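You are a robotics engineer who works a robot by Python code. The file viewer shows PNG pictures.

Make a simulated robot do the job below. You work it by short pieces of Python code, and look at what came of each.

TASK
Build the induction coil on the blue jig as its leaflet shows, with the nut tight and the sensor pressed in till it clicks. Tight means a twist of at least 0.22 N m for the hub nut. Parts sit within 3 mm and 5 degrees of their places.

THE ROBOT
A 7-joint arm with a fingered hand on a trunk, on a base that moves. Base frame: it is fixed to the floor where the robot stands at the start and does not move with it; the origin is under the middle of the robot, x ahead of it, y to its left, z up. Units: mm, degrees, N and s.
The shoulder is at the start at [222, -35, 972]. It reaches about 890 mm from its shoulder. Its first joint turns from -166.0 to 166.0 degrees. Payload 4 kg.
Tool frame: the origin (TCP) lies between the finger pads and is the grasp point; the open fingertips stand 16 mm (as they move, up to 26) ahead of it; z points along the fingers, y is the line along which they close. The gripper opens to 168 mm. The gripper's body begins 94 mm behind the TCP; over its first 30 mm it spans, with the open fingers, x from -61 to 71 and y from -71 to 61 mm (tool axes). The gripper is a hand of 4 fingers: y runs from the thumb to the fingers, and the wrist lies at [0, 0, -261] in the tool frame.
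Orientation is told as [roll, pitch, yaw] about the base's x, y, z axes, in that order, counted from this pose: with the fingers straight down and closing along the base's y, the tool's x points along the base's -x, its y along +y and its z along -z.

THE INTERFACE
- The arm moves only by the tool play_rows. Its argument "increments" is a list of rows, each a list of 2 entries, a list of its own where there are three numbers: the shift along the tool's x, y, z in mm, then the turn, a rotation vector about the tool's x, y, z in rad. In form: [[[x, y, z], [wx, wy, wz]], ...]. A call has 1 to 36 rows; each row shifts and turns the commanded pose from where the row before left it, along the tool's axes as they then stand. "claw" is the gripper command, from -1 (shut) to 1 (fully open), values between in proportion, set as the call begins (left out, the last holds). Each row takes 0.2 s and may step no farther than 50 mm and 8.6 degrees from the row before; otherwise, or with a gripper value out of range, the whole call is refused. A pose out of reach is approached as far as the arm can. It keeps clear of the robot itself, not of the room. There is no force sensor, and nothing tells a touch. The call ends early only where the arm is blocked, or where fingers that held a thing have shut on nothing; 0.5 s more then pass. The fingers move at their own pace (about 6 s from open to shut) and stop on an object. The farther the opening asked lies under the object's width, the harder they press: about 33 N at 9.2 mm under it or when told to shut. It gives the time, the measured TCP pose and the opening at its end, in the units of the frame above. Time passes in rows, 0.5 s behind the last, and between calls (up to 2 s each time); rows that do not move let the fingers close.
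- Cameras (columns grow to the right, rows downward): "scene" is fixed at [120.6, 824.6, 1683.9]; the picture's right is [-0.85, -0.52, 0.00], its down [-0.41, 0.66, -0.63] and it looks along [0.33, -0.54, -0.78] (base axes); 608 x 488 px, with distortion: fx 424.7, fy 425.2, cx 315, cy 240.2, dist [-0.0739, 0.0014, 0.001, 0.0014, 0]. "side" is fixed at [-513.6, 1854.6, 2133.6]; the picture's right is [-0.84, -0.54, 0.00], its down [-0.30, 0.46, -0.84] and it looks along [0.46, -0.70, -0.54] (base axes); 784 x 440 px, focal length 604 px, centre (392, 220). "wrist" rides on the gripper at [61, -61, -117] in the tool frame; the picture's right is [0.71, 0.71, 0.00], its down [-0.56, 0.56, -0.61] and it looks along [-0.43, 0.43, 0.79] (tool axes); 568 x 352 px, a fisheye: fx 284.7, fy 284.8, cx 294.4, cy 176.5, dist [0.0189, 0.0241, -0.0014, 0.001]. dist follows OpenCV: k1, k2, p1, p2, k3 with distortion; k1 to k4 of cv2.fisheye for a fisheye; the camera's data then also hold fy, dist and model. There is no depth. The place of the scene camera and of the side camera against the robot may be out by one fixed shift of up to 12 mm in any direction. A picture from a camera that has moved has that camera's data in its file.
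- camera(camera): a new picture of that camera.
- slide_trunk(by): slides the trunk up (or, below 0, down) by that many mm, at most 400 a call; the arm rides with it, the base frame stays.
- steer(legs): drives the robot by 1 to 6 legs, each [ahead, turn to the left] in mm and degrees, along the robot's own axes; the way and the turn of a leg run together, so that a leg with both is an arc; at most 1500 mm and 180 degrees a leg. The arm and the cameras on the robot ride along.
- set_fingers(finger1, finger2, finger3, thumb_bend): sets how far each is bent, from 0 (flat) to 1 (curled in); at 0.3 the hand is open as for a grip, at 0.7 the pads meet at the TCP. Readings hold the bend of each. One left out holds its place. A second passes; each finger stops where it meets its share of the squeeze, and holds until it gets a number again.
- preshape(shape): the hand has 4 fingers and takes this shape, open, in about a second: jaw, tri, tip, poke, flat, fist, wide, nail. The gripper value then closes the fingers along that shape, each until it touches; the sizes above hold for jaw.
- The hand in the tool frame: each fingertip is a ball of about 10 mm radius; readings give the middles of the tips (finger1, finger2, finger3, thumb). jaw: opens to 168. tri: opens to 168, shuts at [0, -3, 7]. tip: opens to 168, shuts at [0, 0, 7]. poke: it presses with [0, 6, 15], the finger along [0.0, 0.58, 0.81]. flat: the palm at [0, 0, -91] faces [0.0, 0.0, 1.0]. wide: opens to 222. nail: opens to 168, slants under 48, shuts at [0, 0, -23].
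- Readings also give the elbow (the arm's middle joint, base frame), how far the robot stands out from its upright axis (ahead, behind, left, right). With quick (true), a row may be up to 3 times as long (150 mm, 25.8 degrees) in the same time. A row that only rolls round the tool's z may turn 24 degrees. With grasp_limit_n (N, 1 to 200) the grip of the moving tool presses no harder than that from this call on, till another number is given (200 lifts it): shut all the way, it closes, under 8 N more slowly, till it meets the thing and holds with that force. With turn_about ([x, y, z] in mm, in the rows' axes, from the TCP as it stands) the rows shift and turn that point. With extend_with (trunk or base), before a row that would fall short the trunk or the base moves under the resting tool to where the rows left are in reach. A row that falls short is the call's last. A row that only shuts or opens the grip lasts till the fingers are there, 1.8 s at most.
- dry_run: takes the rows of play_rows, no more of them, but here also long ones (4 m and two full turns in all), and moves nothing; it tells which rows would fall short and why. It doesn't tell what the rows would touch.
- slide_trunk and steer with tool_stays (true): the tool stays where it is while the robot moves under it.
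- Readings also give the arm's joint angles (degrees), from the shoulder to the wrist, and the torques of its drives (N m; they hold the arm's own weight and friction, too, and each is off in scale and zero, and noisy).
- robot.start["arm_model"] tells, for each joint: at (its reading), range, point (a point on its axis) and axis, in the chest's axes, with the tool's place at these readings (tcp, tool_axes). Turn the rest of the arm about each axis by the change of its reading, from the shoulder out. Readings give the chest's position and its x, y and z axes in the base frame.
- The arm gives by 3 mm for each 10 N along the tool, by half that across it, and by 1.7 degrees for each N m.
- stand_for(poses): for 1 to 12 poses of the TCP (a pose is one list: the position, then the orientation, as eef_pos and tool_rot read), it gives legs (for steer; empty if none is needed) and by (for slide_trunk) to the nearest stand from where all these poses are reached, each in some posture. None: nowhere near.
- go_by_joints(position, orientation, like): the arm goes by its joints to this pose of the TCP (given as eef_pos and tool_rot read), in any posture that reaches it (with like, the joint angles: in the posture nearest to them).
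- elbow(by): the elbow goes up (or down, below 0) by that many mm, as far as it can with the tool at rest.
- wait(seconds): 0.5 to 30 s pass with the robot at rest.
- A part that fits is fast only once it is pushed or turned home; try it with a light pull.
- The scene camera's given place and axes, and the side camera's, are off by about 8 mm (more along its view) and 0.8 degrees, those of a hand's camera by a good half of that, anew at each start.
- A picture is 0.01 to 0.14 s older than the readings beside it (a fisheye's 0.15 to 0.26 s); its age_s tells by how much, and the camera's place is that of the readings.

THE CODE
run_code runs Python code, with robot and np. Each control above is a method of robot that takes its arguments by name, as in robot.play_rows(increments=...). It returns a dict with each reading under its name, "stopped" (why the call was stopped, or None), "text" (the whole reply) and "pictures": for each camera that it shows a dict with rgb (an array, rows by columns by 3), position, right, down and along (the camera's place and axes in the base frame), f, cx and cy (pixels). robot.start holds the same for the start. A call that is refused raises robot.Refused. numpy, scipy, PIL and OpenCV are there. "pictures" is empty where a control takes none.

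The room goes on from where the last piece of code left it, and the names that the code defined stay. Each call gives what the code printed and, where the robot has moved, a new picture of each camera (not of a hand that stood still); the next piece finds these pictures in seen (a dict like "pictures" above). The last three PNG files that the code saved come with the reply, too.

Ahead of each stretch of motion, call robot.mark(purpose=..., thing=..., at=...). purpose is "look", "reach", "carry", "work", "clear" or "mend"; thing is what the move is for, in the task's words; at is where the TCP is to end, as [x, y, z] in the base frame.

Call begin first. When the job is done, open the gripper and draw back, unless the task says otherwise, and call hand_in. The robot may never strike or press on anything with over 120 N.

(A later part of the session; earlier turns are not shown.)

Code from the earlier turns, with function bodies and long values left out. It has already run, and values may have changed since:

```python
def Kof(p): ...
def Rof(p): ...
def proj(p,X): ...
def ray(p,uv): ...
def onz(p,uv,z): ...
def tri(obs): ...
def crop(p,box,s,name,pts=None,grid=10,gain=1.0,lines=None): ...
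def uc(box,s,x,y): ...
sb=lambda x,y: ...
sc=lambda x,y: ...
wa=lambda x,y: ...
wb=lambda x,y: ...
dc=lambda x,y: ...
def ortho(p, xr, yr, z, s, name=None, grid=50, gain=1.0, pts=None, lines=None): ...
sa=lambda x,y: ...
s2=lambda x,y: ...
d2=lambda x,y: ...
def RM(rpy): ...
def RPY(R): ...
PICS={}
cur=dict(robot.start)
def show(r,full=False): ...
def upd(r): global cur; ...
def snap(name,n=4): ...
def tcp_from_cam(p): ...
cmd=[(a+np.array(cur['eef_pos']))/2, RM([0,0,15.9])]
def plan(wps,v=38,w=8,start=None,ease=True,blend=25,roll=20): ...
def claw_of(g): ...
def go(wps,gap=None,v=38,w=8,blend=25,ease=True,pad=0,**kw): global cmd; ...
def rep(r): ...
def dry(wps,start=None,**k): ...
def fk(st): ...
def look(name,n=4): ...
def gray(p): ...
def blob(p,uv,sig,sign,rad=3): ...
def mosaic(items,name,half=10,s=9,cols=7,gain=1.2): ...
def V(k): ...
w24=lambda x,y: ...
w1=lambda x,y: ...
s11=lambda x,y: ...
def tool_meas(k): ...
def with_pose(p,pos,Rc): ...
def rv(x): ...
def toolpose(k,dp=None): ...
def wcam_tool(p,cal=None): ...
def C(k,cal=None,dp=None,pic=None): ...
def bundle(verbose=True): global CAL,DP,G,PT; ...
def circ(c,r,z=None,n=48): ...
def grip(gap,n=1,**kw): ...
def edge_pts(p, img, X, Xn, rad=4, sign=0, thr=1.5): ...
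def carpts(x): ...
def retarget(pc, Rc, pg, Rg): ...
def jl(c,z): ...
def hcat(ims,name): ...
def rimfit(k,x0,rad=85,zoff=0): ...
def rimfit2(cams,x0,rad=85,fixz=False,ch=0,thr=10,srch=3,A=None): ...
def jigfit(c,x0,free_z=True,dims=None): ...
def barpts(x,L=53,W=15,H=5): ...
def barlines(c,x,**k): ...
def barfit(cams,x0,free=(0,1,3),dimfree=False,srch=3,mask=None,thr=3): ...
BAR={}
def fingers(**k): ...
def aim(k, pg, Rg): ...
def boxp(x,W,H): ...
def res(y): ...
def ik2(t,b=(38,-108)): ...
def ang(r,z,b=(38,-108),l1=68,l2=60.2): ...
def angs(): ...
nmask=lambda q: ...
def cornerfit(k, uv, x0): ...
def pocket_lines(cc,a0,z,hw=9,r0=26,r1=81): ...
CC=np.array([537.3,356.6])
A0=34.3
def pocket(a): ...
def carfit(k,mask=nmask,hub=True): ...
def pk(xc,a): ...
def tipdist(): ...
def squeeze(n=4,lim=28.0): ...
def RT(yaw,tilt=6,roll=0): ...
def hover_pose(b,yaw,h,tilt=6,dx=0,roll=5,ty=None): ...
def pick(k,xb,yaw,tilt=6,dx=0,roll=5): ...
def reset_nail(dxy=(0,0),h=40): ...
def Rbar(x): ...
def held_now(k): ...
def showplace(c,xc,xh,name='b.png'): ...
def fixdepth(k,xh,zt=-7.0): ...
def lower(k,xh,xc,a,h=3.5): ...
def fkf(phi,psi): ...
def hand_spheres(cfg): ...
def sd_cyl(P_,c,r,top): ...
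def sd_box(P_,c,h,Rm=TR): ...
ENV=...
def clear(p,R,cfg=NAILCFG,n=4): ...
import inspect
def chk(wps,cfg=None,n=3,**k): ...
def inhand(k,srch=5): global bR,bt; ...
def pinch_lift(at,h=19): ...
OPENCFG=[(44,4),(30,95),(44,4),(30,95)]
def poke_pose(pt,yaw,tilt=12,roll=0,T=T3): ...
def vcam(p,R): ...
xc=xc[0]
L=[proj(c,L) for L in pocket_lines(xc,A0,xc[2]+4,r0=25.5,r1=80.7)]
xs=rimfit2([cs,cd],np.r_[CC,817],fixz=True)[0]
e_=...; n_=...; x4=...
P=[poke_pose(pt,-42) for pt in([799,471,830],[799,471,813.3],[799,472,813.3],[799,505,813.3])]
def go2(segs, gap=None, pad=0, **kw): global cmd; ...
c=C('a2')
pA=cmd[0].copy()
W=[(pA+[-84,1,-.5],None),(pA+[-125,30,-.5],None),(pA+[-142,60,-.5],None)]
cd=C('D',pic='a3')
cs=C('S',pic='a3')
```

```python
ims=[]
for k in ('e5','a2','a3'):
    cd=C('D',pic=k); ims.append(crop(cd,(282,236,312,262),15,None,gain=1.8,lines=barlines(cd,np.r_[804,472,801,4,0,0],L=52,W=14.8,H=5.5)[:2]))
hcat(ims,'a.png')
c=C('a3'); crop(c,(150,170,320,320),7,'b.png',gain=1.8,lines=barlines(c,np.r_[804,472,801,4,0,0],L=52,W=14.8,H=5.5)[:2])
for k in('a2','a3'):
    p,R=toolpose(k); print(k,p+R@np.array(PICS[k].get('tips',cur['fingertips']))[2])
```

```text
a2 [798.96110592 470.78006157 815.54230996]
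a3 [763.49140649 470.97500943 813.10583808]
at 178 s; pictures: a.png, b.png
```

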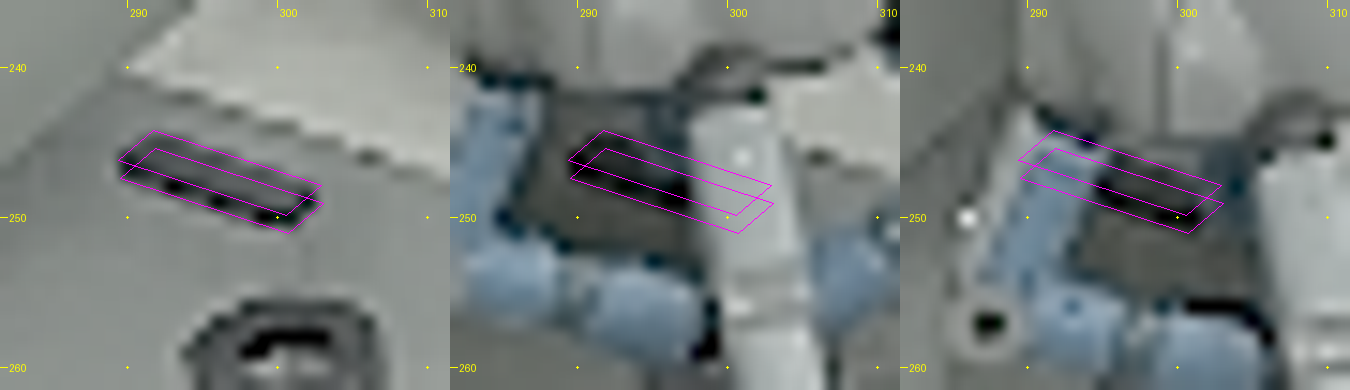

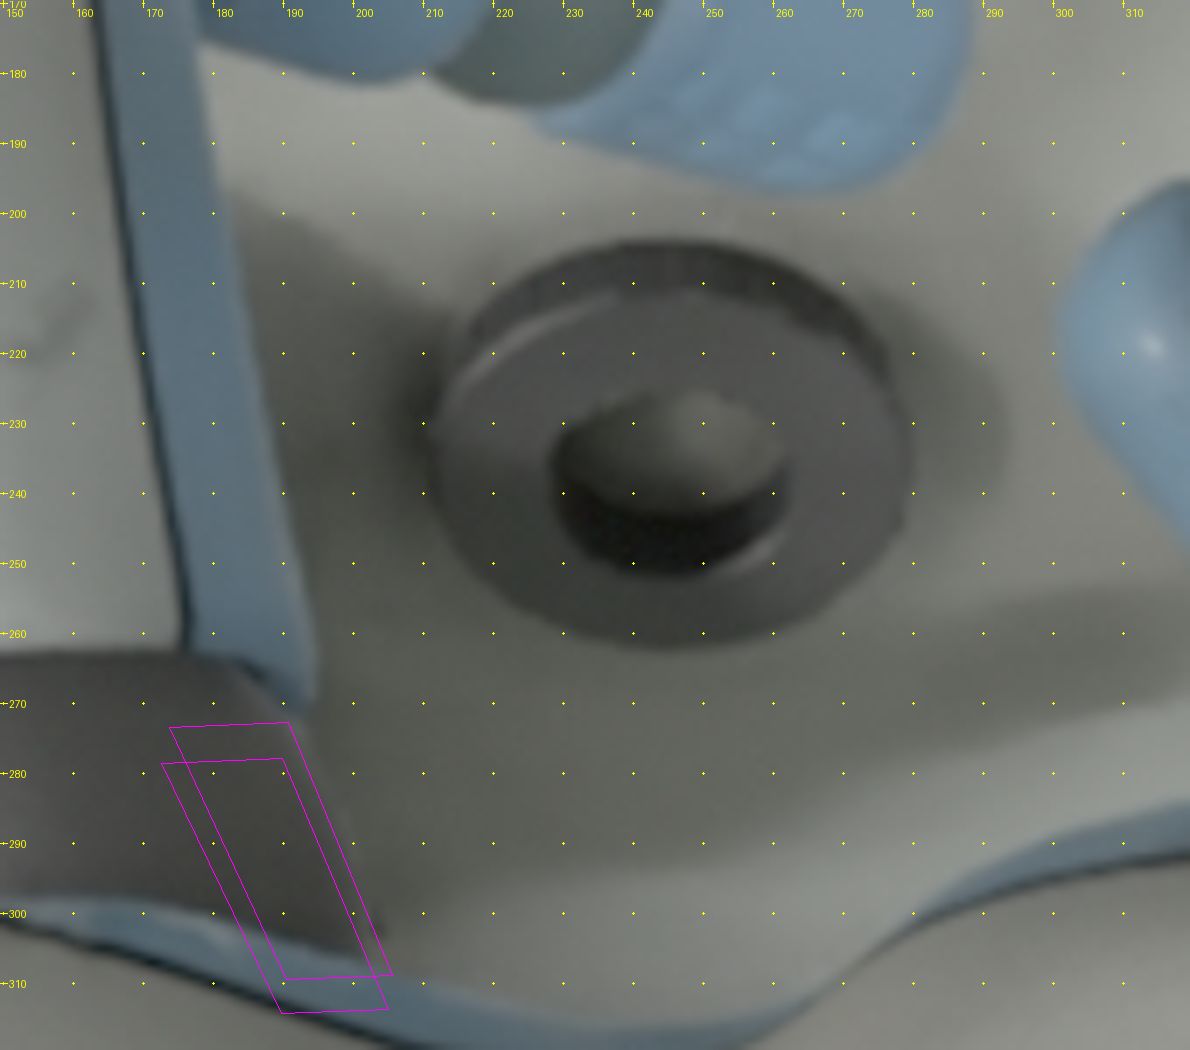

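```python
uA=np.array([np.cos(np.radians(3.9)),np.sin(np.radians(3.9)),0]); vA=np.array([-uA[1],uA[0],0])
e0=np.array([803.5,472.2,812.3])+32.5*uA-0.7*vA
pts=[([768,471,826],-41,0),(e0+[0,0,14],-34,3),(e0,-34,3),(e0-60*uA-1*vA,-38,1)]
W=[aim('a3',*poke_pose(p,y,12,r)) for p,y,r in pts]
d=chk(W,OPENCFG,v=10,blend=3,n=4); rows,_=plan(W,v=10,blend=3); t=robot.dry_run(increments=rows)['text']; print(t)
assert d>5 and 'every row is in reach' in t
robot.mark(purpose='mend',thing='ferrite bar',at=W[-1][0].round(1).tolist())
go2([(W[:2],dict(v=20,blend=6)),(W[2:3],dict(v=6)),(W[3:],dict(v=10))])
look('a4'); cd=C('D',pic='a4'); xe=np.r_[np.array([803.5,472.2,801])-60*uA,3.9,0,0]
p,R=toolpose('a4'); print(p+R@np.array(cur['fingertips'])[2])
cs=C('S',pic='a4'); c=C('a4')
hcat([crop(cd,(285,225,335,275),14,None,gain=1.8,lines=barlines(cd,xe,L=52,W=14.8,H=5.5)[:1]),crop(cs,(140,230,210,300),10,None,gain=1.6,lines=barlines(cs,xe,L=52,W=14.8,H=5.5)[:1])],'a.png')
```

```text
16 [(9.2, 'wall', 'f3tip', 8), (23.3, 'leaf1', 'body-261', 8), (26.4, 'nut', 'f3dist', 0), (140.1, 'hub', 'f4prox', 15)]
every row is in reach
fingertips at the last pose, as now bent (base frame): [[587.0, 617.0, 865.0], [695.0, 555.0, 849.0], [778.0, 468.0, 812.0], [673.0, 527.0, 849.0]]
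t 181.4 cmd [680.6 542.9 827.4] [  0.88  12.35 -37.91] | eef [680.3 544.6 825.7] [  1.1  11.9 -37.9] | 
   gap 16.1 bend [0.04 0.74 0.03 0.52] tips [[123.3, -0.2, -12.7], [-0.2, 18.4, -23.2], [-125.6, -0.5, -12.9], [0.5, -17.4, -22.0]] 
   q [-58.5, 47.6, 54.1, 62.3, -27.6, 65.2, -0.2] tau [-0.51, -0.22, -21.84, -8.75, -0.41, 0.0, -0.13] chest z 1047.4 STOP None
   a4 cam [680.5 544.4 827.6] [  1.11  11.88 -37.87] fk [679.6 545.7 825.6] [  1.09  11.89 -37.91]
[778.62634453 467.3859459  812.88039919]
at 181 s; pictures: scene, wrist, side, a.png
```

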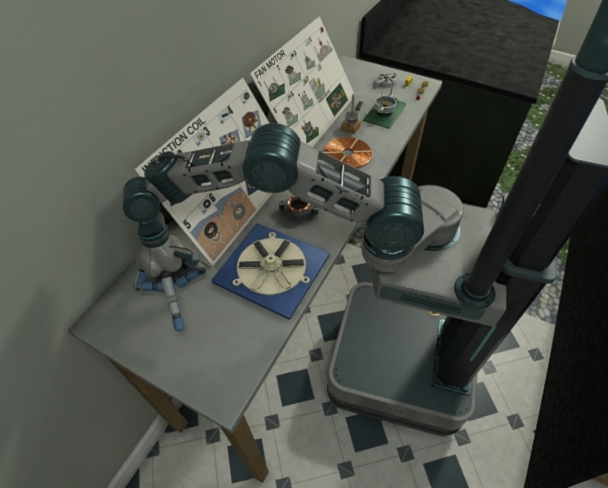

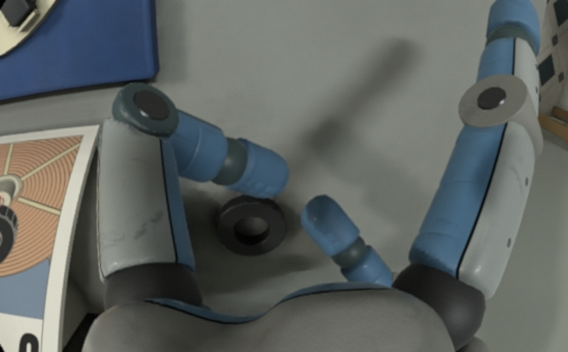

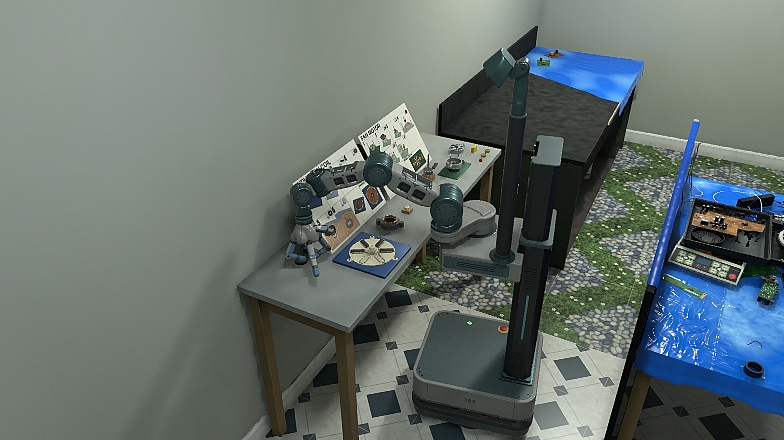

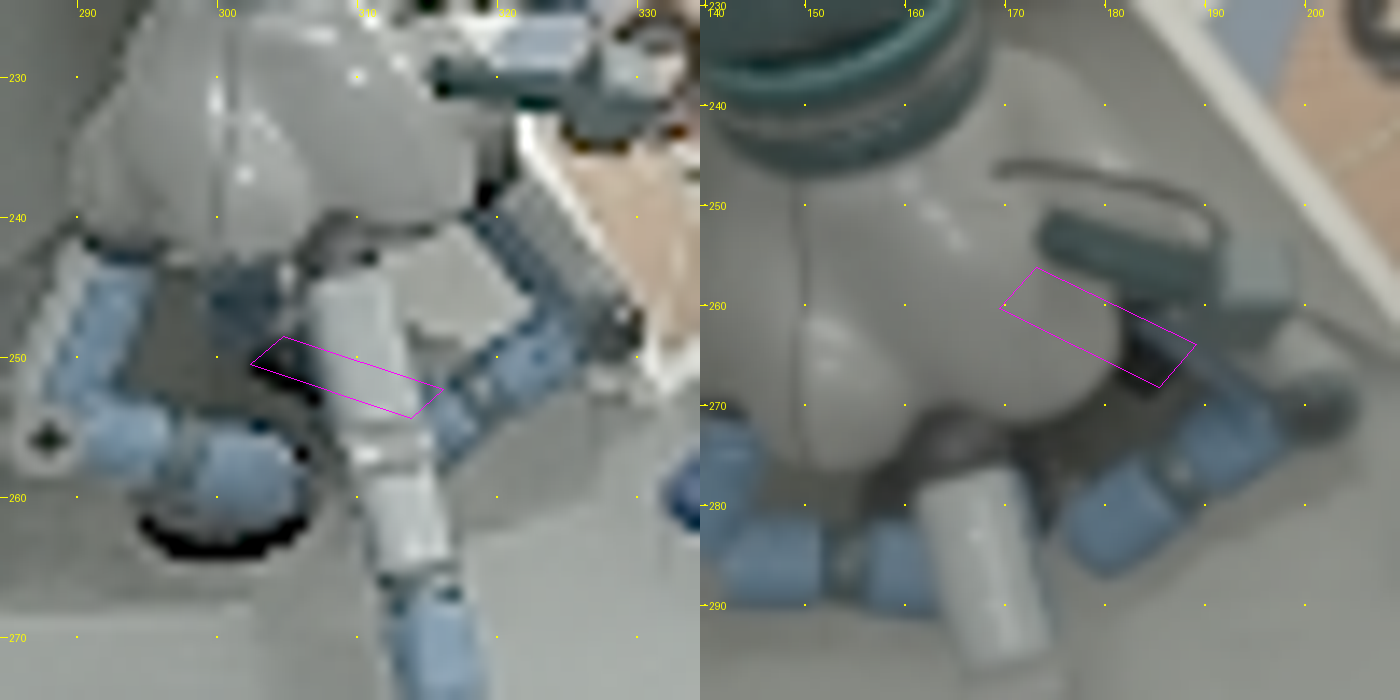

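```python
def pushsim(b,path,rb=7.5,mu=.7,rho=16.,ds=.25):
    c=np.array(b[:2],float); th=np.radians(b[2]); path=np.array(path,float); tr=[]
    for a_,b_ in zip(path[:-1],path[1:]):
        n_=int(np.linalg.norm(b_-a_)/ds)+1; v=(b_-a_)/n_
        for i in range(n_):
            q=a_+v*(i+1); Rm=np.array([[np.cos(th),-np.sin(th)],[np.sin(th),np.cos(th)]]); l=Rm.T@(q-c); cp=np.clip(l,[-26,-7.4],[26,7.4]); d=np.linalg.norm(l-cp)
            if d>=rb or d<1e-6: continue
            n=(cp-l)/d; t=np.array([-n[1],n[0]]); vl=Rm.T@v; vp=n*(rb-d)+t*(vl@t)
            J=np.array([-cp[1],cp[0]]); M=np.eye(2)+np.outer(J,J)/rho**2; f=np.linalg.solve(M,vp)
            if abs(f@t)>mu*(f@n):
                f=n+mu*np.sign(f@t)*t; f*= (rb-d)/(n@M@f)
            c=c+Rm@f; th+=J@f/rho**2
        tr.append(np.r_[c,np.degrees(th)].round(0))
    return np.array(tr)
for path in ([(778.6,467.4),(745,462),(722,461)],[(778.6,467.4),(745,464),(722,466),(700,480)],[(778.6,467.4),(750,462),(725,464),(700,482)],[(778.6,467.4),(750,458),(725,462),(695,490)]):
    print(path)
    for rho in (15,25):
        for dy,da in((0,3),(-2,3),(1.5,3),(0,0),(-1,6)):
            print('  ',rho,dy,da,pushsim([744.5,468+dy,da],path,rho=rho).tolist())
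```

```text
[(778.6, 467.4), (745, 462), (722, 461)]
   15 0 3 [[712.0, 470.0, -13.0], [691.0, 475.0, -26.0]]
   15 -2 3 [[712.0, 465.0, -7.0], [689.0, 467.0, -13.0]]
   15 1.5 3 [[713.0, 473.0, -17.0], [694.0, 479.0, -35.0]]
   15 0 0 [[712.0, 469.0, -15.0], [691.0, 474.0, -27.0]]
   15 -1 6 [[712.0, 468.0, -8.0], [690.0, 472.0, -19.0]]
   25 0 3 [[712.0, 467.0, -7.0], [689.0, 469.0, -13.0]]
   25 -2 3 [[712.0, 463.0, -3.0], [689.0, 464.0, -6.0]]
   25 1.5 3 [[712.0, 470.0, -9.0], [691.0, 473.0, -19.0]]
   25 0 0 [[712.0, 467.0, -9.0], [689.0, 468.0, -15.0]]
   25 -1 6 [[712.0, 466.0, -3.0], [689.0, 467.0, -8.0]]
[(778.6, 467.4), (745, 464), (722, 466), (700, 480)]
   15 0 3 [[712.0, 470.0, -8.0], [689.0, 474.0, -12.0], [666.0, 479.0, 6.0]]
   15 -2 3 [[712.0, 465.0, -2.0], [689.0, 466.0, 1.0], [669.0, 467.0, 30.0]]
   15 1.5 3 [[713.0, 473.0, -12.0], [691.0, 479.0, -22.0], [668.0, 489.0, -13.0]]
   15 0 0 [[712.0, 469.0, -10.0], [689.0, 473.0, -13.0], [667.0, 477.0, 8.0]]
   15 -1 6 [[712.0, 468.0, -3.0], [689.0, 471.0, -5.0], [667.0, 475.0, 17.0]]
   25 0 3 [[712.0, 468.0, -4.0], [689.0, 470.0, -5.0], [666.0, 478.0, 10.0]]
   25 -2 3 [[712.0, 464.0, -0.0], [689.0, 465.0, 3.0], [668.0, 470.0, 22.0]]
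   25 1.5 3 [[712.0, 470.0, -7.0], [689.0, 474.0, -11.0], [666.0, 483.0, 0.0]]
   25 0 0 [[712.0, 467.0, -6.0], [689.0, 470.0, -7.0], [667.0, 477.0, 9.0]]
   25 -1 6 [[711.0, 466.0, 0.0], [688.0, 468.0, 0.0], [667.0, 475.0, 17.0]]
[(778.6, 467.4), (750, 462), (725, 464), (700, 482)]
   15 0 3 [[717.0, 469.0, -11.0], [693.0, 475.0, -19.0], [666.0, 483.0, 2.0]]
   15 -2 3 [[717.0, 465.0, -7.0], [692.0, 467.0, -7.0], [668.0, 470.0, 27.0]]
   15 1.5 3 [[718.0, 472.0, -15.0], [695.0, 479.0, -28.0], [668.0, 493.0, -17.0]]
   15 0 0 [[717.0, 469.0, -14.0], [693.0, 474.0, -20.0], [666.0, 481.0, 4.0]]
   15 -1 6 [[717.0, 468.0, -7.0], [692.0, 472.0, -12.0], [666.0, 478.0, 13.0]]
   25 0 3 [[717.0, 467.0, -6.0], [692.0, 470.0, -9.0], [666.0, 480.0, 10.0]]
   25 -2 3 [[717.0, 463.0, -3.0], [692.0, 465.0, -2.0], [668.0, 472.0, 22.0]]
   25 1.5 3 [[717.0, 469.0, -8.0], [693.0, 474.0, -14.0], [667.0, 486.0, -0.0]]
   25 0 0 [[717.0, 467.0, -9.0], [692.0, 469.0, -10.0], [667.0, 479.0, 9.0]]
   25 -1 6 [[717.0, 465.0, -2.0], [692.0, 468.0, -4.0], [667.0, 477.0, 17.0]]
[(778.6, 467.4), (750, 458), (725, 462), (695, 490)]
   15 0 3 [[718.0, 469.0, -20.0], [695.0, 477.0, -30.0], [661.0, 492.0, 1.0]]
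   15 -2 3 [[717.0, 465.0, -16.0], [692.0, 470.0, -18.0], [664.0, 477.0, 30.0]]
   15 1.5 3 [[719.0, 472.0, -23.0], [698.0, 481.0, -38.0], [664.0, 503.0, -22.0]]
   15 0 0 [[718.0, 469.0, -22.0], [694.0, 476.0, -31.0], [661.0, 489.0, 4.0]]
   15 -1 6 [[718.0, 467.0, -16.0], [694.0, 475.0, -23.0], [661.0, 486.0, 13.0]]
   25 0 3 [[717.0, 465.0, -12.0], [693.0, 470.0, -14.0], [662.0, 485.0, 15.0]]
   25 -2 3 [[717.0, 462.0, -9.0], [692.0, 465.0, -7.0], [665.0, 476.0, 25.0]]
   25 1.5 3 [[718.0, 468.0, -14.0], [694.0, 474.0, -19.0], [661.0, 492.0, 4.0]]
   25 0 0 [[717.0, 465.0, -14.0], [692.0, 470.0, -16.0], [662.0, 484.0, 14.0]]
   25 -1 6 [[717.0, 464.0, -8.0], [692.0, 468.0, -9.0], [662.0, 482.0, 21.0]]
at 181 s; pictures: none, as the robot has not moved
```

```python
p0=cmd[0].copy(); t0=np.array([778.6,467.4,0])
W=[(p0+np.array([x,y,0])-t0-[0,0,.4],None) for x,y in((750,458),(725,460),(706,471))]
d=chk(W,OPENCFG,v=12,blend=8,n=4); assert d>5
robot.mark(purpose='work',thing='ferrite bar',at=W[-1][0].round(1).tolist())
go(W,v=12,blend=8)
look('a5'); cd=C('D',pic='a5'); xe=np.array([677,485,801,-25,0,0.])
p,R=toolpose('a5'); print(p+R@np.array(cur['fingertips'])[2])
cs=C('S',pic='a5'); c=C('a5')
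hcat([crop(cd,(295,235,345,285),14,None,gain=1.8,lines=barlines(cd,xe,L=52,W=14.8,H=5.5)[:1]),crop(cs,(160,240,230,310),10,None,gain=1.6,lines=barlines(cs,xe,L=52,W=14.8,H=5.5)[:1])],'a.png')
crop(c,(150,170,320,320),7,'b.png',gain=1.8,lines=barlines(c,xe,L=52,W=14.8,H=5.5)[:2])
```

```text
8 [(28.9, 'leaf1', 'f3dist', 4), (29.1, 'nut', 'f3dist', 1), (75.1, 'wall', 'f3tip', 0), (105.9, 'hub', 'f4prox', 5)]
t 183.4 cmd [608.  546.5 827. ] [  0.88  12.35 -37.91] | eef [607.5 546.2 825.8] [  1.1  11.9 -37.9] | 
   gap 16.1 bend [0.04 0.74 0.05 0.52] tips [[123.3, -0.2, -12.7], [-0.2, 18.4, -23.2], [-123.9, 0.5, -13.5], [0.5, -17.4, -22.0]] 
   q [-71.1, 57.7, 45.3, 78.2, -22.0, 58.3, -4.1] tau [-0.47, 0.78, -20.86, -7.72, -0.42, -0.1, -0.12] chest z 1047.4 STOP None
   a5 cam [607.1 546.2 827.8] [  1.05  11.88 -37.94] fk [606.7 548.1 826.2] [  1.02  11.89 -37.9 ]
[704.99004702 471.13259584 814.18473942]
at 183 s; pictures: scene, wrist, side, a.png, b.png
```

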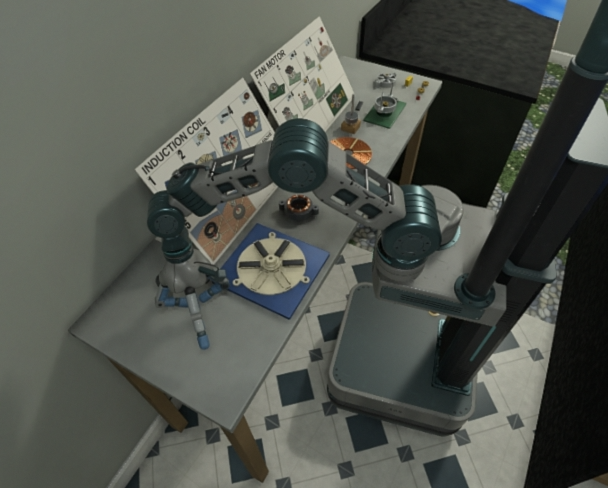

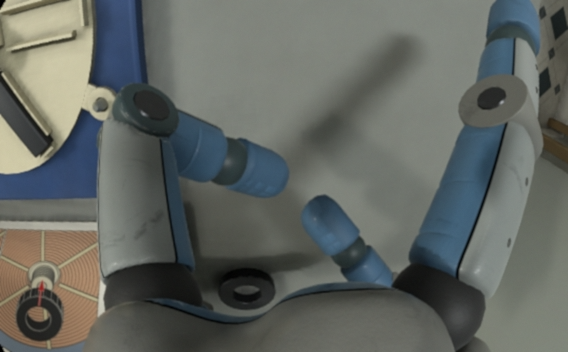

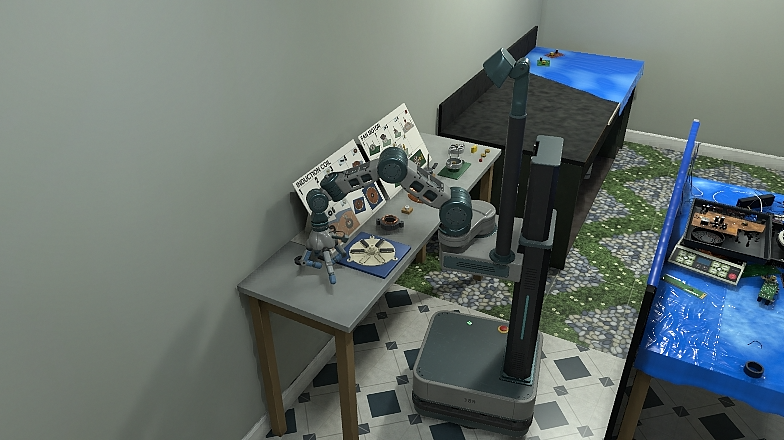

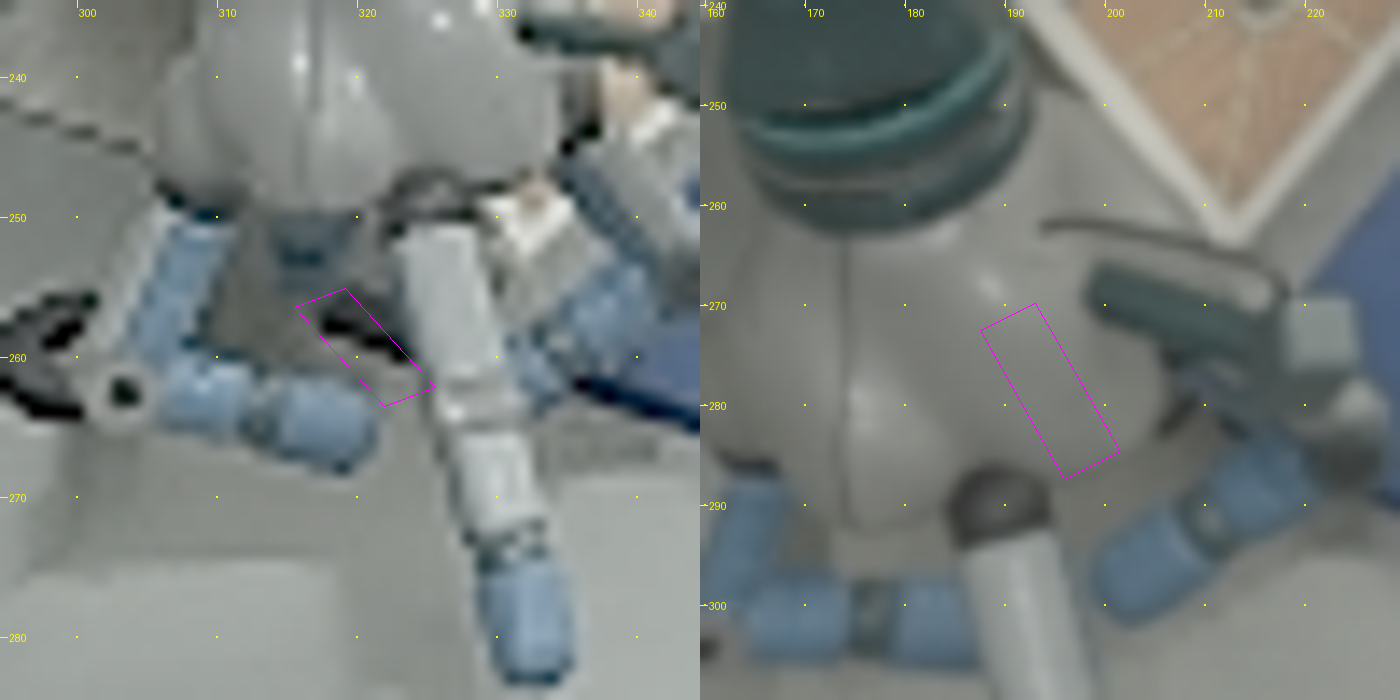

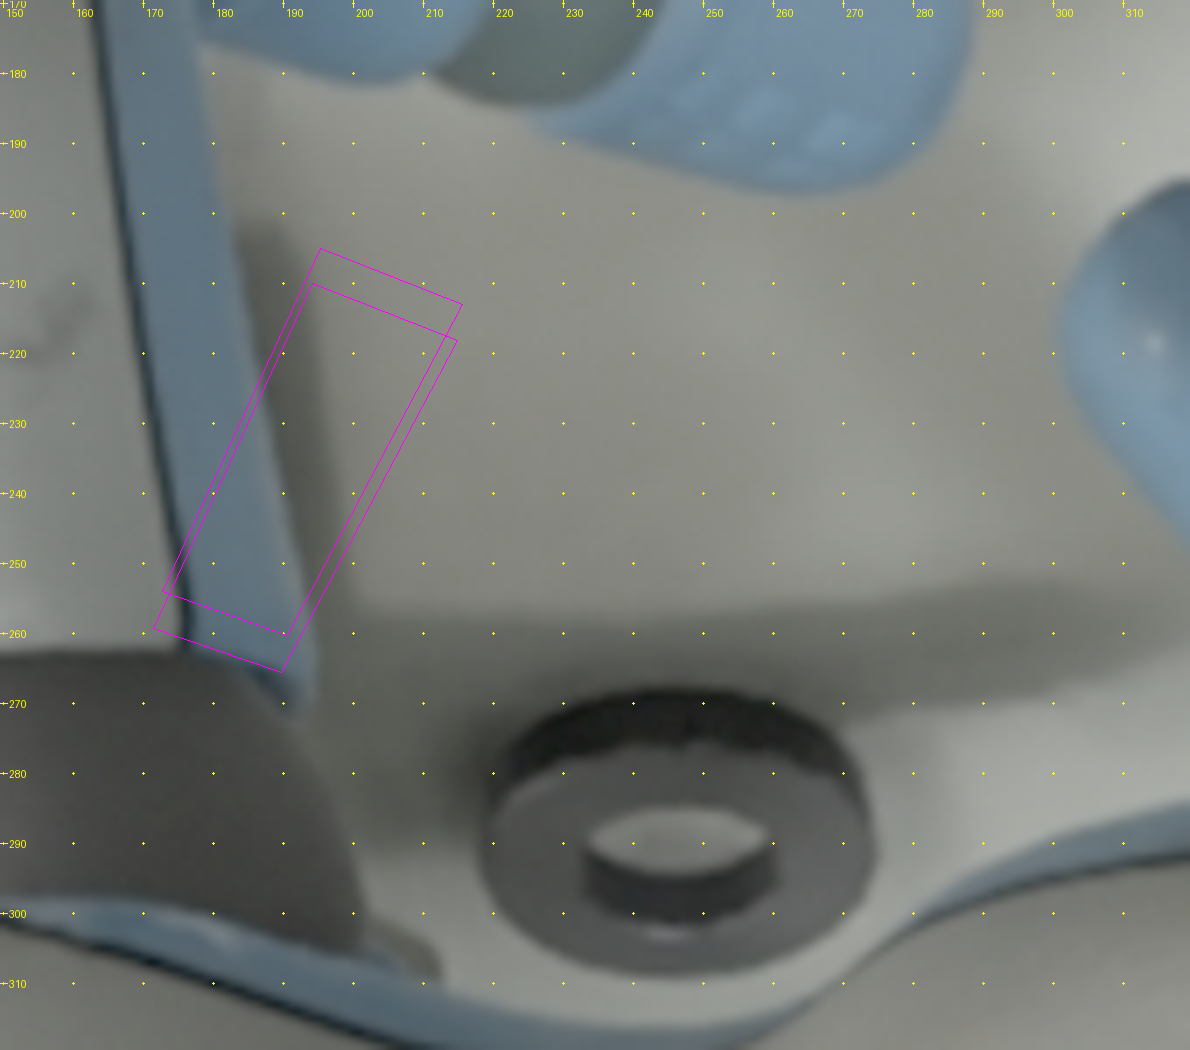

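```python
print(onz(cs,(206,283.3),803),onz(cs,(209,280),803),onz(cd,(317.2,257.6),803),onz(cd,(323.5,260.3),801))
xe=np.array([671,473,801,0,0,0.])
hcat([crop(cd,(305,245,345,275),18,None,gain=1.8,lines=barlines(cd,xe,L=52,W=14.8,H=5.5)[:2]),crop(cs,(185,260,225,300),16,None,gain=1.6,lines=barlines(cs,xe,L=52,W=14.8,H=5.5)[:2])],'a.png')
p0=cmd[0].copy(); t0=np.array([705,471,0])
W=[(p0+np.array([x,y,z])-t0,None) for x,y,z in((708,462,5),(697,453,5),(672,452,-.7),(670,515,-.7))]
d=chk(W,OPENCFG,v=14,blend=6,n=4)
```

```text
[645.70660864 479.11887288 803.        ] [645.77151032 467.81526532 803.        ] [697.22442608 479.64721487 803.        ] [668.85786994 478.59420319 801.        ]
10 [(10.9, 'leaf1', 'f3tip', 3), (34.4, 'nut', 'f3tip', 0), (86.9, 'hub', 'f4prox', 3), (140.0, 'wall', 'f3tip', 0)]
at 183 s; pictures: a.png
```

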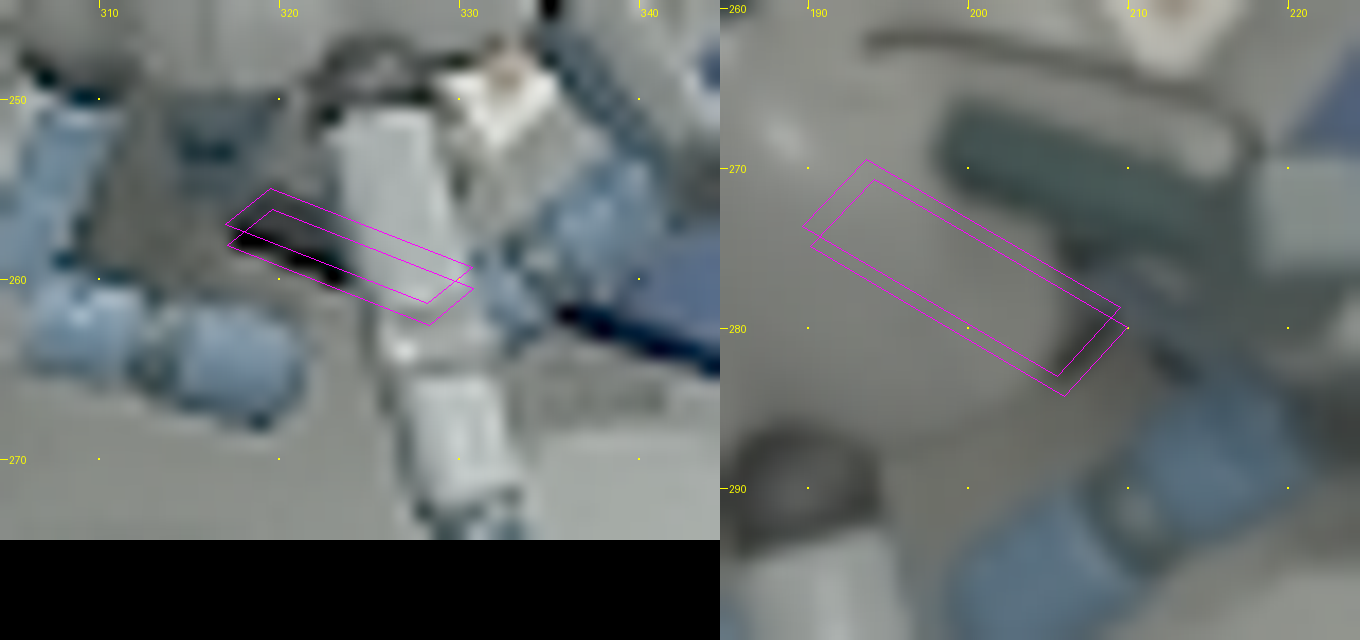

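```python
robot.mark(purpose='work',thing='ferrite bar',at=W[-1][0].round(1).tolist())
pe=W[-1][0]
W2=[(pe+[3,-4,22],None),([640,555,866],RT(-15,7,4))]
print(chk(W+W2,OPENCFG,v=14,blend=6,n=4))
go2([(W[:3],dict(v=15,blend=6)),(W[3:],dict(v=12)),(W2,dict(v=20,w=7,blend=10))],pad=1)
look('a6'); c=C('a6'); xb,n_,e_=barfit([c],[670,530,801,0],free=(0,1,3),srch=6,mask=nmask); print(xb.round(1),n_,e_)
crop(c,(0,0,568,352),2.4,'a.png',lines=barlines(c,xb[:6],L=52,W=14.8,H=5.5)[:2],grid=20,gain=1.4)
```

```text
16 [(12.0, 'leaf1', 'f3tip', 3), (23.9, 'nut', 'f3tip', 11), (83.1, 'wall', 'f3tip', 15), (87.4, 'hub', 'f4prox', 3)]
12.0
t 187.6 cmd [640. 555. 866.] [  4.   7. -15.] | eef [639.8 558.  865.3] [  4.    7.1 -15.3] | 
   gap 16.1 bend [0.04 0.74 0.05 0.52] tips [[123.3, -0.2, -12.7], [-0.2, 18.4, -23.2], [-123.9, 0.1, -11.7], [0.5, -17.4, -22.0]] 
   q [-68.8, 53.8, 46.4, 66.9, -20.8, 67.3, -24.5] tau [0.6, -0.36, -21.63, -9.06, -0.45, 0.07, -0.04] chest z 1046.9 STOP None
   a6 cam [639.3 557.6 865.4] [  3.98   6.99 -15.22] fk [639.1 557.8 865.3] [  4.06   7.02 -15.18]
[671.3 531.4 801.   -4.2   0.    0.   52.   14.8   5.5] 22 0.10050234167246755
at 188 s; pictures: scene, wrist, side, a.png
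```

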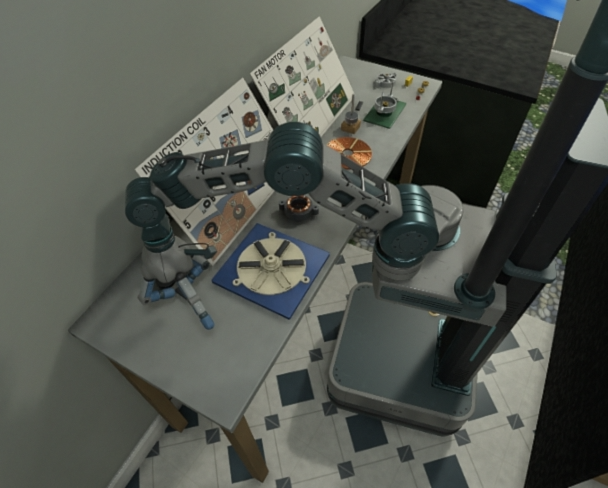

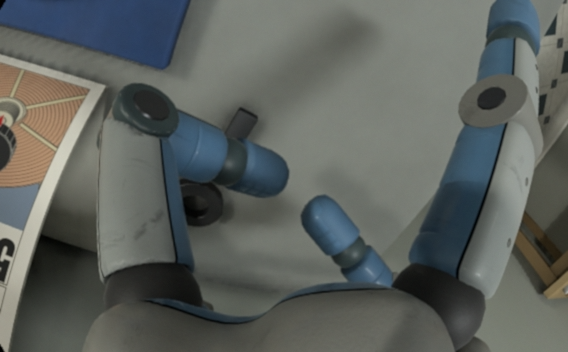

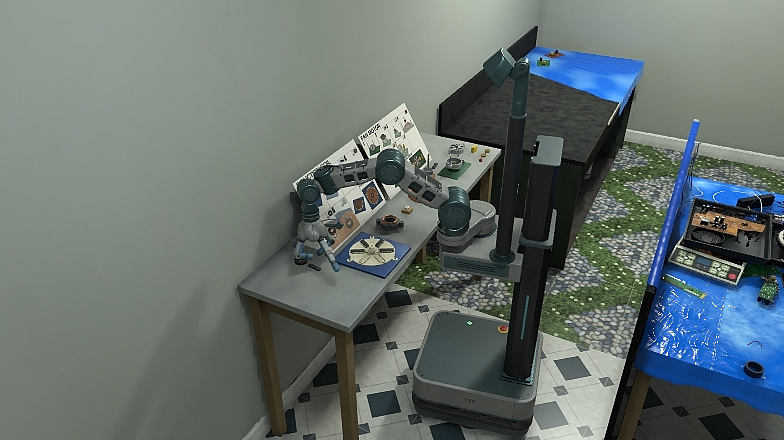

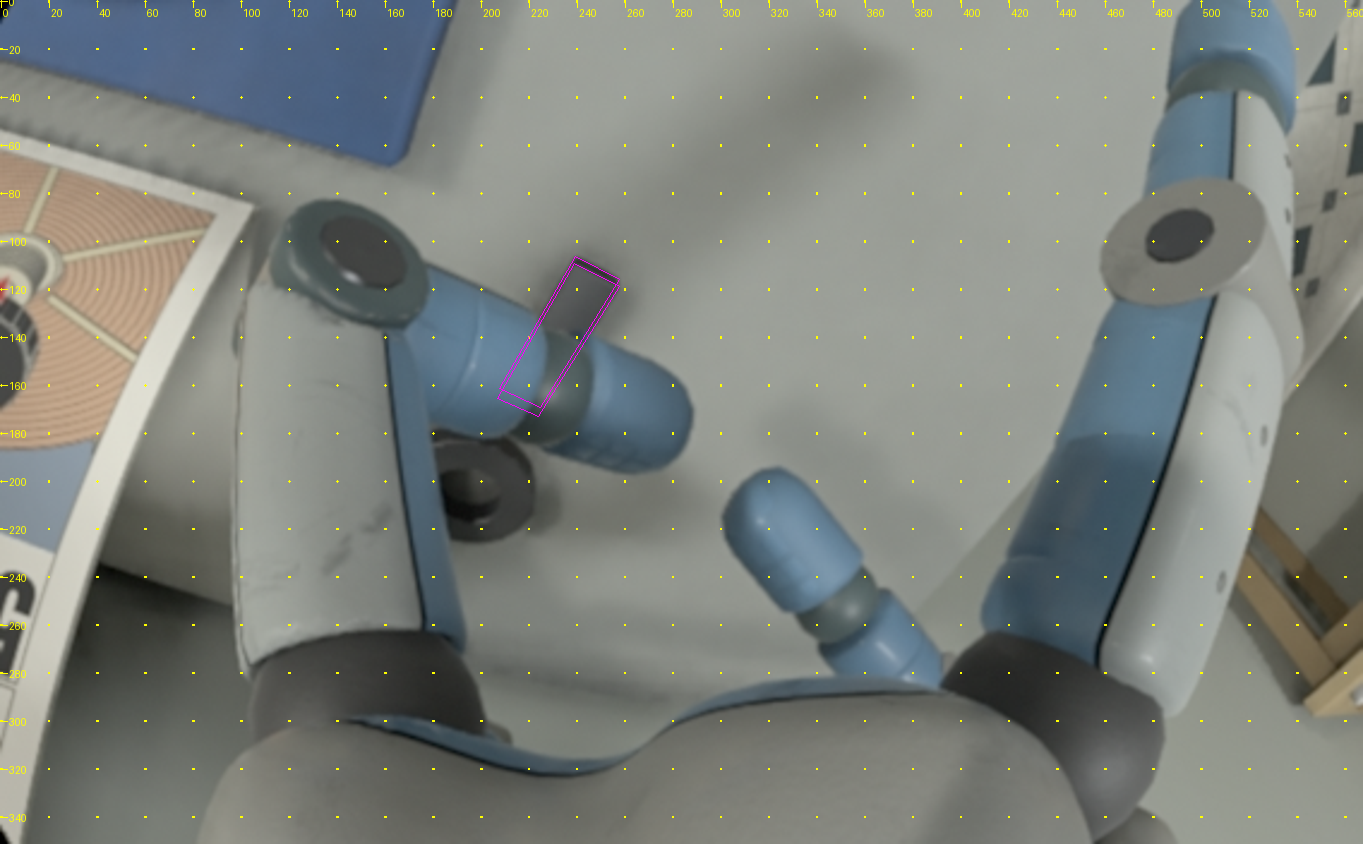

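```python
BAR['A']=xb[:4].copy()
ENV['bjig']=lambda P_:sd_box(P_,np.r_[CC,807],np.array([112,105,6]))
print(clear(*hover_pose(xb,-4.2,-.8,7,0,7)))
pg,Rg=hover_pose(xb,-4.2,22,7,0,7); pg,Rg=aim('a6',pg,Rg)
W=[(np.r_[pg[:2],858],Rg),(pg,None)]
robot.mark(purpose='reach',thing='ferrite bar',at=(pg-[0,0,23]).round(1).tolist())
fingers(finger1=0.0,finger3=1.0)
go(W,v=9,blend=18)
look('a7')
c=C('a7'); xb,n_,e_=barfit([c],BAR['A'],free=(0,1,3),srch=6,mask=nmask); print(xb.round(1),n_,e_)
crop(c,(0,0,568,352),2.4,'a.png',lines=barlines(c,xb[:6],L=52,W=14.8,H=5.5)[:2],grid=20,gain=1.2)
```

```text
[(0.7, 'nut', 'f3prox'), (15.1, 'leaf1', 'f4prox'), (17.5, 'bjig', 'f4prox'), (104.2, 'wall', 'body-261')]
t 188.8 cmd [640. 555. 866.] [  4.   7. -15.] | eef [639.9 558.1 865.3] [  3.9   7.  -15.3] | 
   gap 112.8 bend [0.   0.74 0.4  0.52] tips [[126.0, -0.2, -15.2], [-0.2, 18.4, -23.2], [-71.3, 0.6, 13.8], [0.5, -17.4, -22.0]] 
   q [-68.8, 53.8, 46.4, 66.9, -20.8, 67.3, -24.4] tau [0.23, 0.24, -21.54, -8.81, -0.33, -0.01, -0.1] chest z 1046.9 STOP None
t 191.5 cmd [669.6 531.7 812.8] [ 6.99  6.95 -3.97] | eef [670.  533.3 812.1] [ 7.1  6.5 -3.7] | 
   gap 112.8 bend [0.   0.74 0.92 0.52] tips [[126.0, -0.2, -15.2], [-0.2, 18.4, -23.2], [23.9, 0.0, -33.7], [0.5, -17.4, -22.0]] 
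   q [-66.4, 55.8, 52.5, 67.3, -19.8, 60.9, -42.0] tau [-0.08, 0.03, -21.66, -8.52, -0.31, -0.07, -0.08] chest z 1046.9 STOP None
   a7 cam [669.8 532.7 813.8] [ 7.04  6.63 -3.88] fk [668.8 534.3 812.2] [ 7.09  6.67 -3.81]
[671.1 530.7 801.   -3.7   0.    0.   52.   14.8   5.5] 30 0.10263265556182116
at 191 s; pictures: scene, wrist, side, a.png
```

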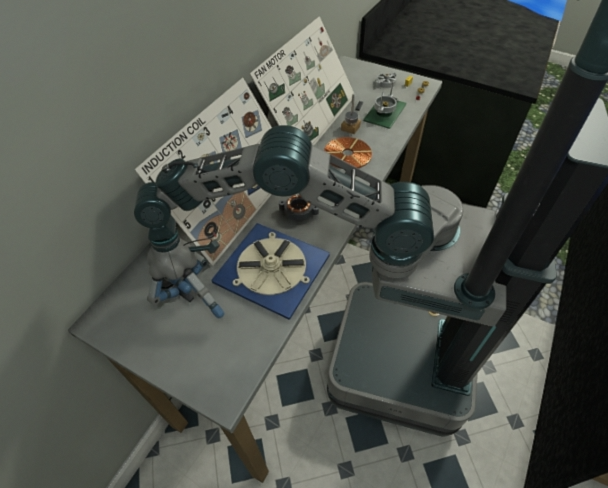

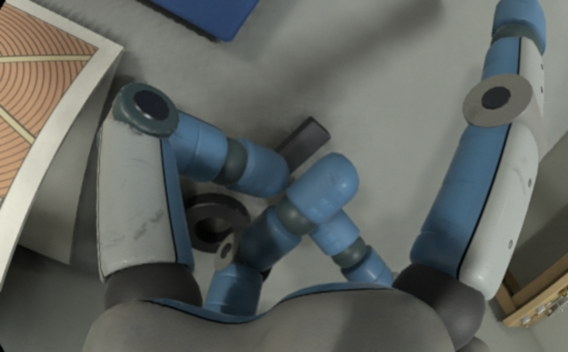

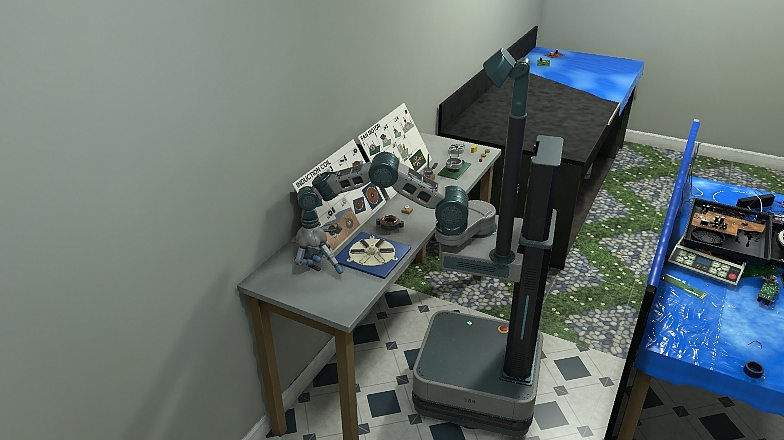

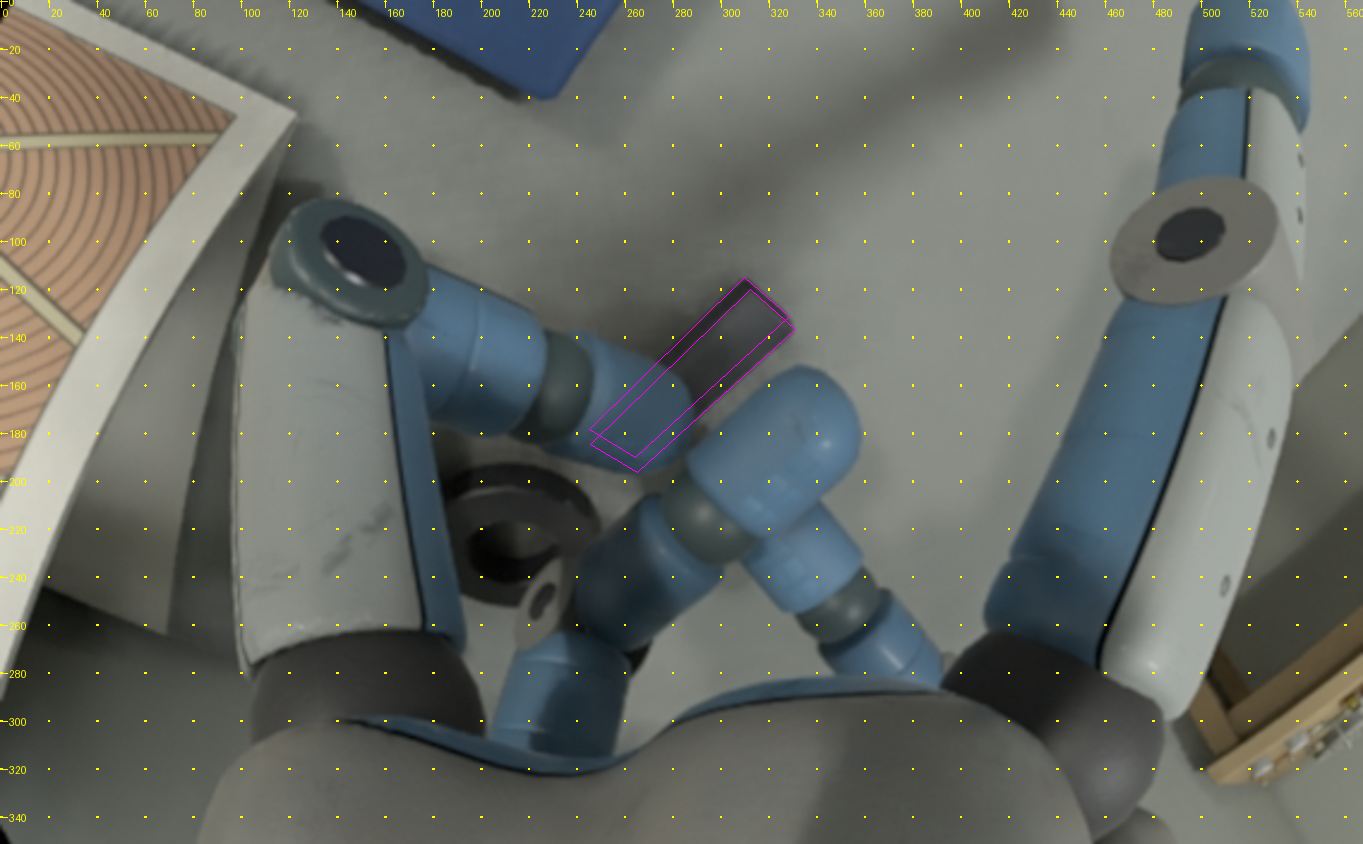

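```python
pick('a7',xb,-3.8,6.5,-1,7)
a=94.3
pinch_lift(np.r_[pk(np.r_[CC,817],a)[:2],815])
look('a8'); c=C('a8'); xh,bt_,bR_=inhand('a8')
crop(c,(150,40,430,260),4.5,'a.png',gain=1.4,lines=barlines(c,xh[:6],L=52,W=14.8,H=5.5)[:2])
Rg=RT(a-1,7,3); pg=pk(np.r_[CC,817],a)+[0,0,13]-Rg@bt_
W=[(cmd[0]+[-15,-5,36],None),(np.r_[pg[:2],852],Rg),(pg,None)]
d=chk(W,v=30,blend=14); dry(W,v=30,blend=14)
```

```text
t 192.8 cmd [668.2 531.9 789.7] [ 6.91  6.85 -3.97] | eef [669.4 533.4 789. ] [ 7.1  6.5 -3.7] | 
   gap 112.8 bend [0.   0.74 1.   0.52] tips [[126.0, -0.2, -15.2], [-0.2, 18.4, -23.2], [24.2, -0.5, -51.5], [0.5, -17.4, -22.0]] 
   q [-67.9, 57.4, 55.7, 66.1, -18.6, 59.0, -43.5] tau [-0.48, 0.31, -22.72, -7.93, -0.31, -0.14, -0.06] chest z 1046.6 STOP None
  sq 27.0 [0.2, 7.2, -20.8] [-0.2, -19.8, -22.0] [668.4, 535.4, 790.0] [1.21, 0.68, -20.28, -7.12, 0.04, 0.51, -0.07]
t 194.1 cmd [668.2 531.9 790.2] [ 6.91  6.85 -3.97] | eef [668.5 535.3 790.5] [ 7.1  6.4 -3.7] | 
   gap 113.4 bend [0.   0.79 1.   0.5 ] tips [[127.1, -0.9, -14.9], [-0.1, 5.6, -23.4], [24.2, -0.5, -51.5], [-0.2, -19.8, -22.0]] 
   q [-68.0, 57.3, 55.5, 66.1, -18.5, 59.1, -43.4] tau [0.61, 1.22, -19.93, -6.52, -0.09, 0.17, -0.09] chest z 1046.6 STOP None
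  sq 25.3 [0.1, 5.5, -22.1] [-0.2, -19.8, -22.0] [668.8, 535.2, 792.1] [1.1, 1.09, -18.48, -6.13, 0.07, 0.28, -0.08]
25.301976207403246
t 196.3 cmd [668.2 531.9 809.2] [ 6.91  6.85 -3.97] | eef [666.9 534.5 809.4] [ 7.1  6.5 -3.7] | 
   gap 113.8 bend [0.   0.78 1.   0.51] tips [[126.4, -0.1, -16.1], [-0.1, 5.2, -19.4], [24.2, -0.5, -51.5], [-0.2, -19.8, -22.0]] 
   q [-67.6, 57.1, 53.2, 66.6, -19.7, 60.8, -42.2] tau [0.7, -0.11, -22.36, -8.64, -0.48, 0.07, -0.04] chest z 1046.6 STOP None
tipdist 25.13503530930482
   a8 cam [668.  535.4 809.2] [ 7.04  6.68 -3.74] fk [667.7 533.7 809. ] [ 7.14  6.55 -3.82]
  held [669.9 526.2 813.  176.8   1.9  -0.4] 44 0.15 tool [-2.4 -7.4 -5.1]
16 [(25.6, 'bjig', 'f4tip', 15), (26.5, 'leaf1', 'f4prox', 0), (29.7, 'hub', 'f1tip', 8)]
16 every row is in reach
fingertips at the last pose, as now bent (base frame): [[533.0, 284.0, 856.0], [521.0, 410.0, 844.0], [529.0, 391.0, 879.0], [546.0, 412.0, 846.0]]
at 196 s; pictures: scene, wrist, side, a.png
```

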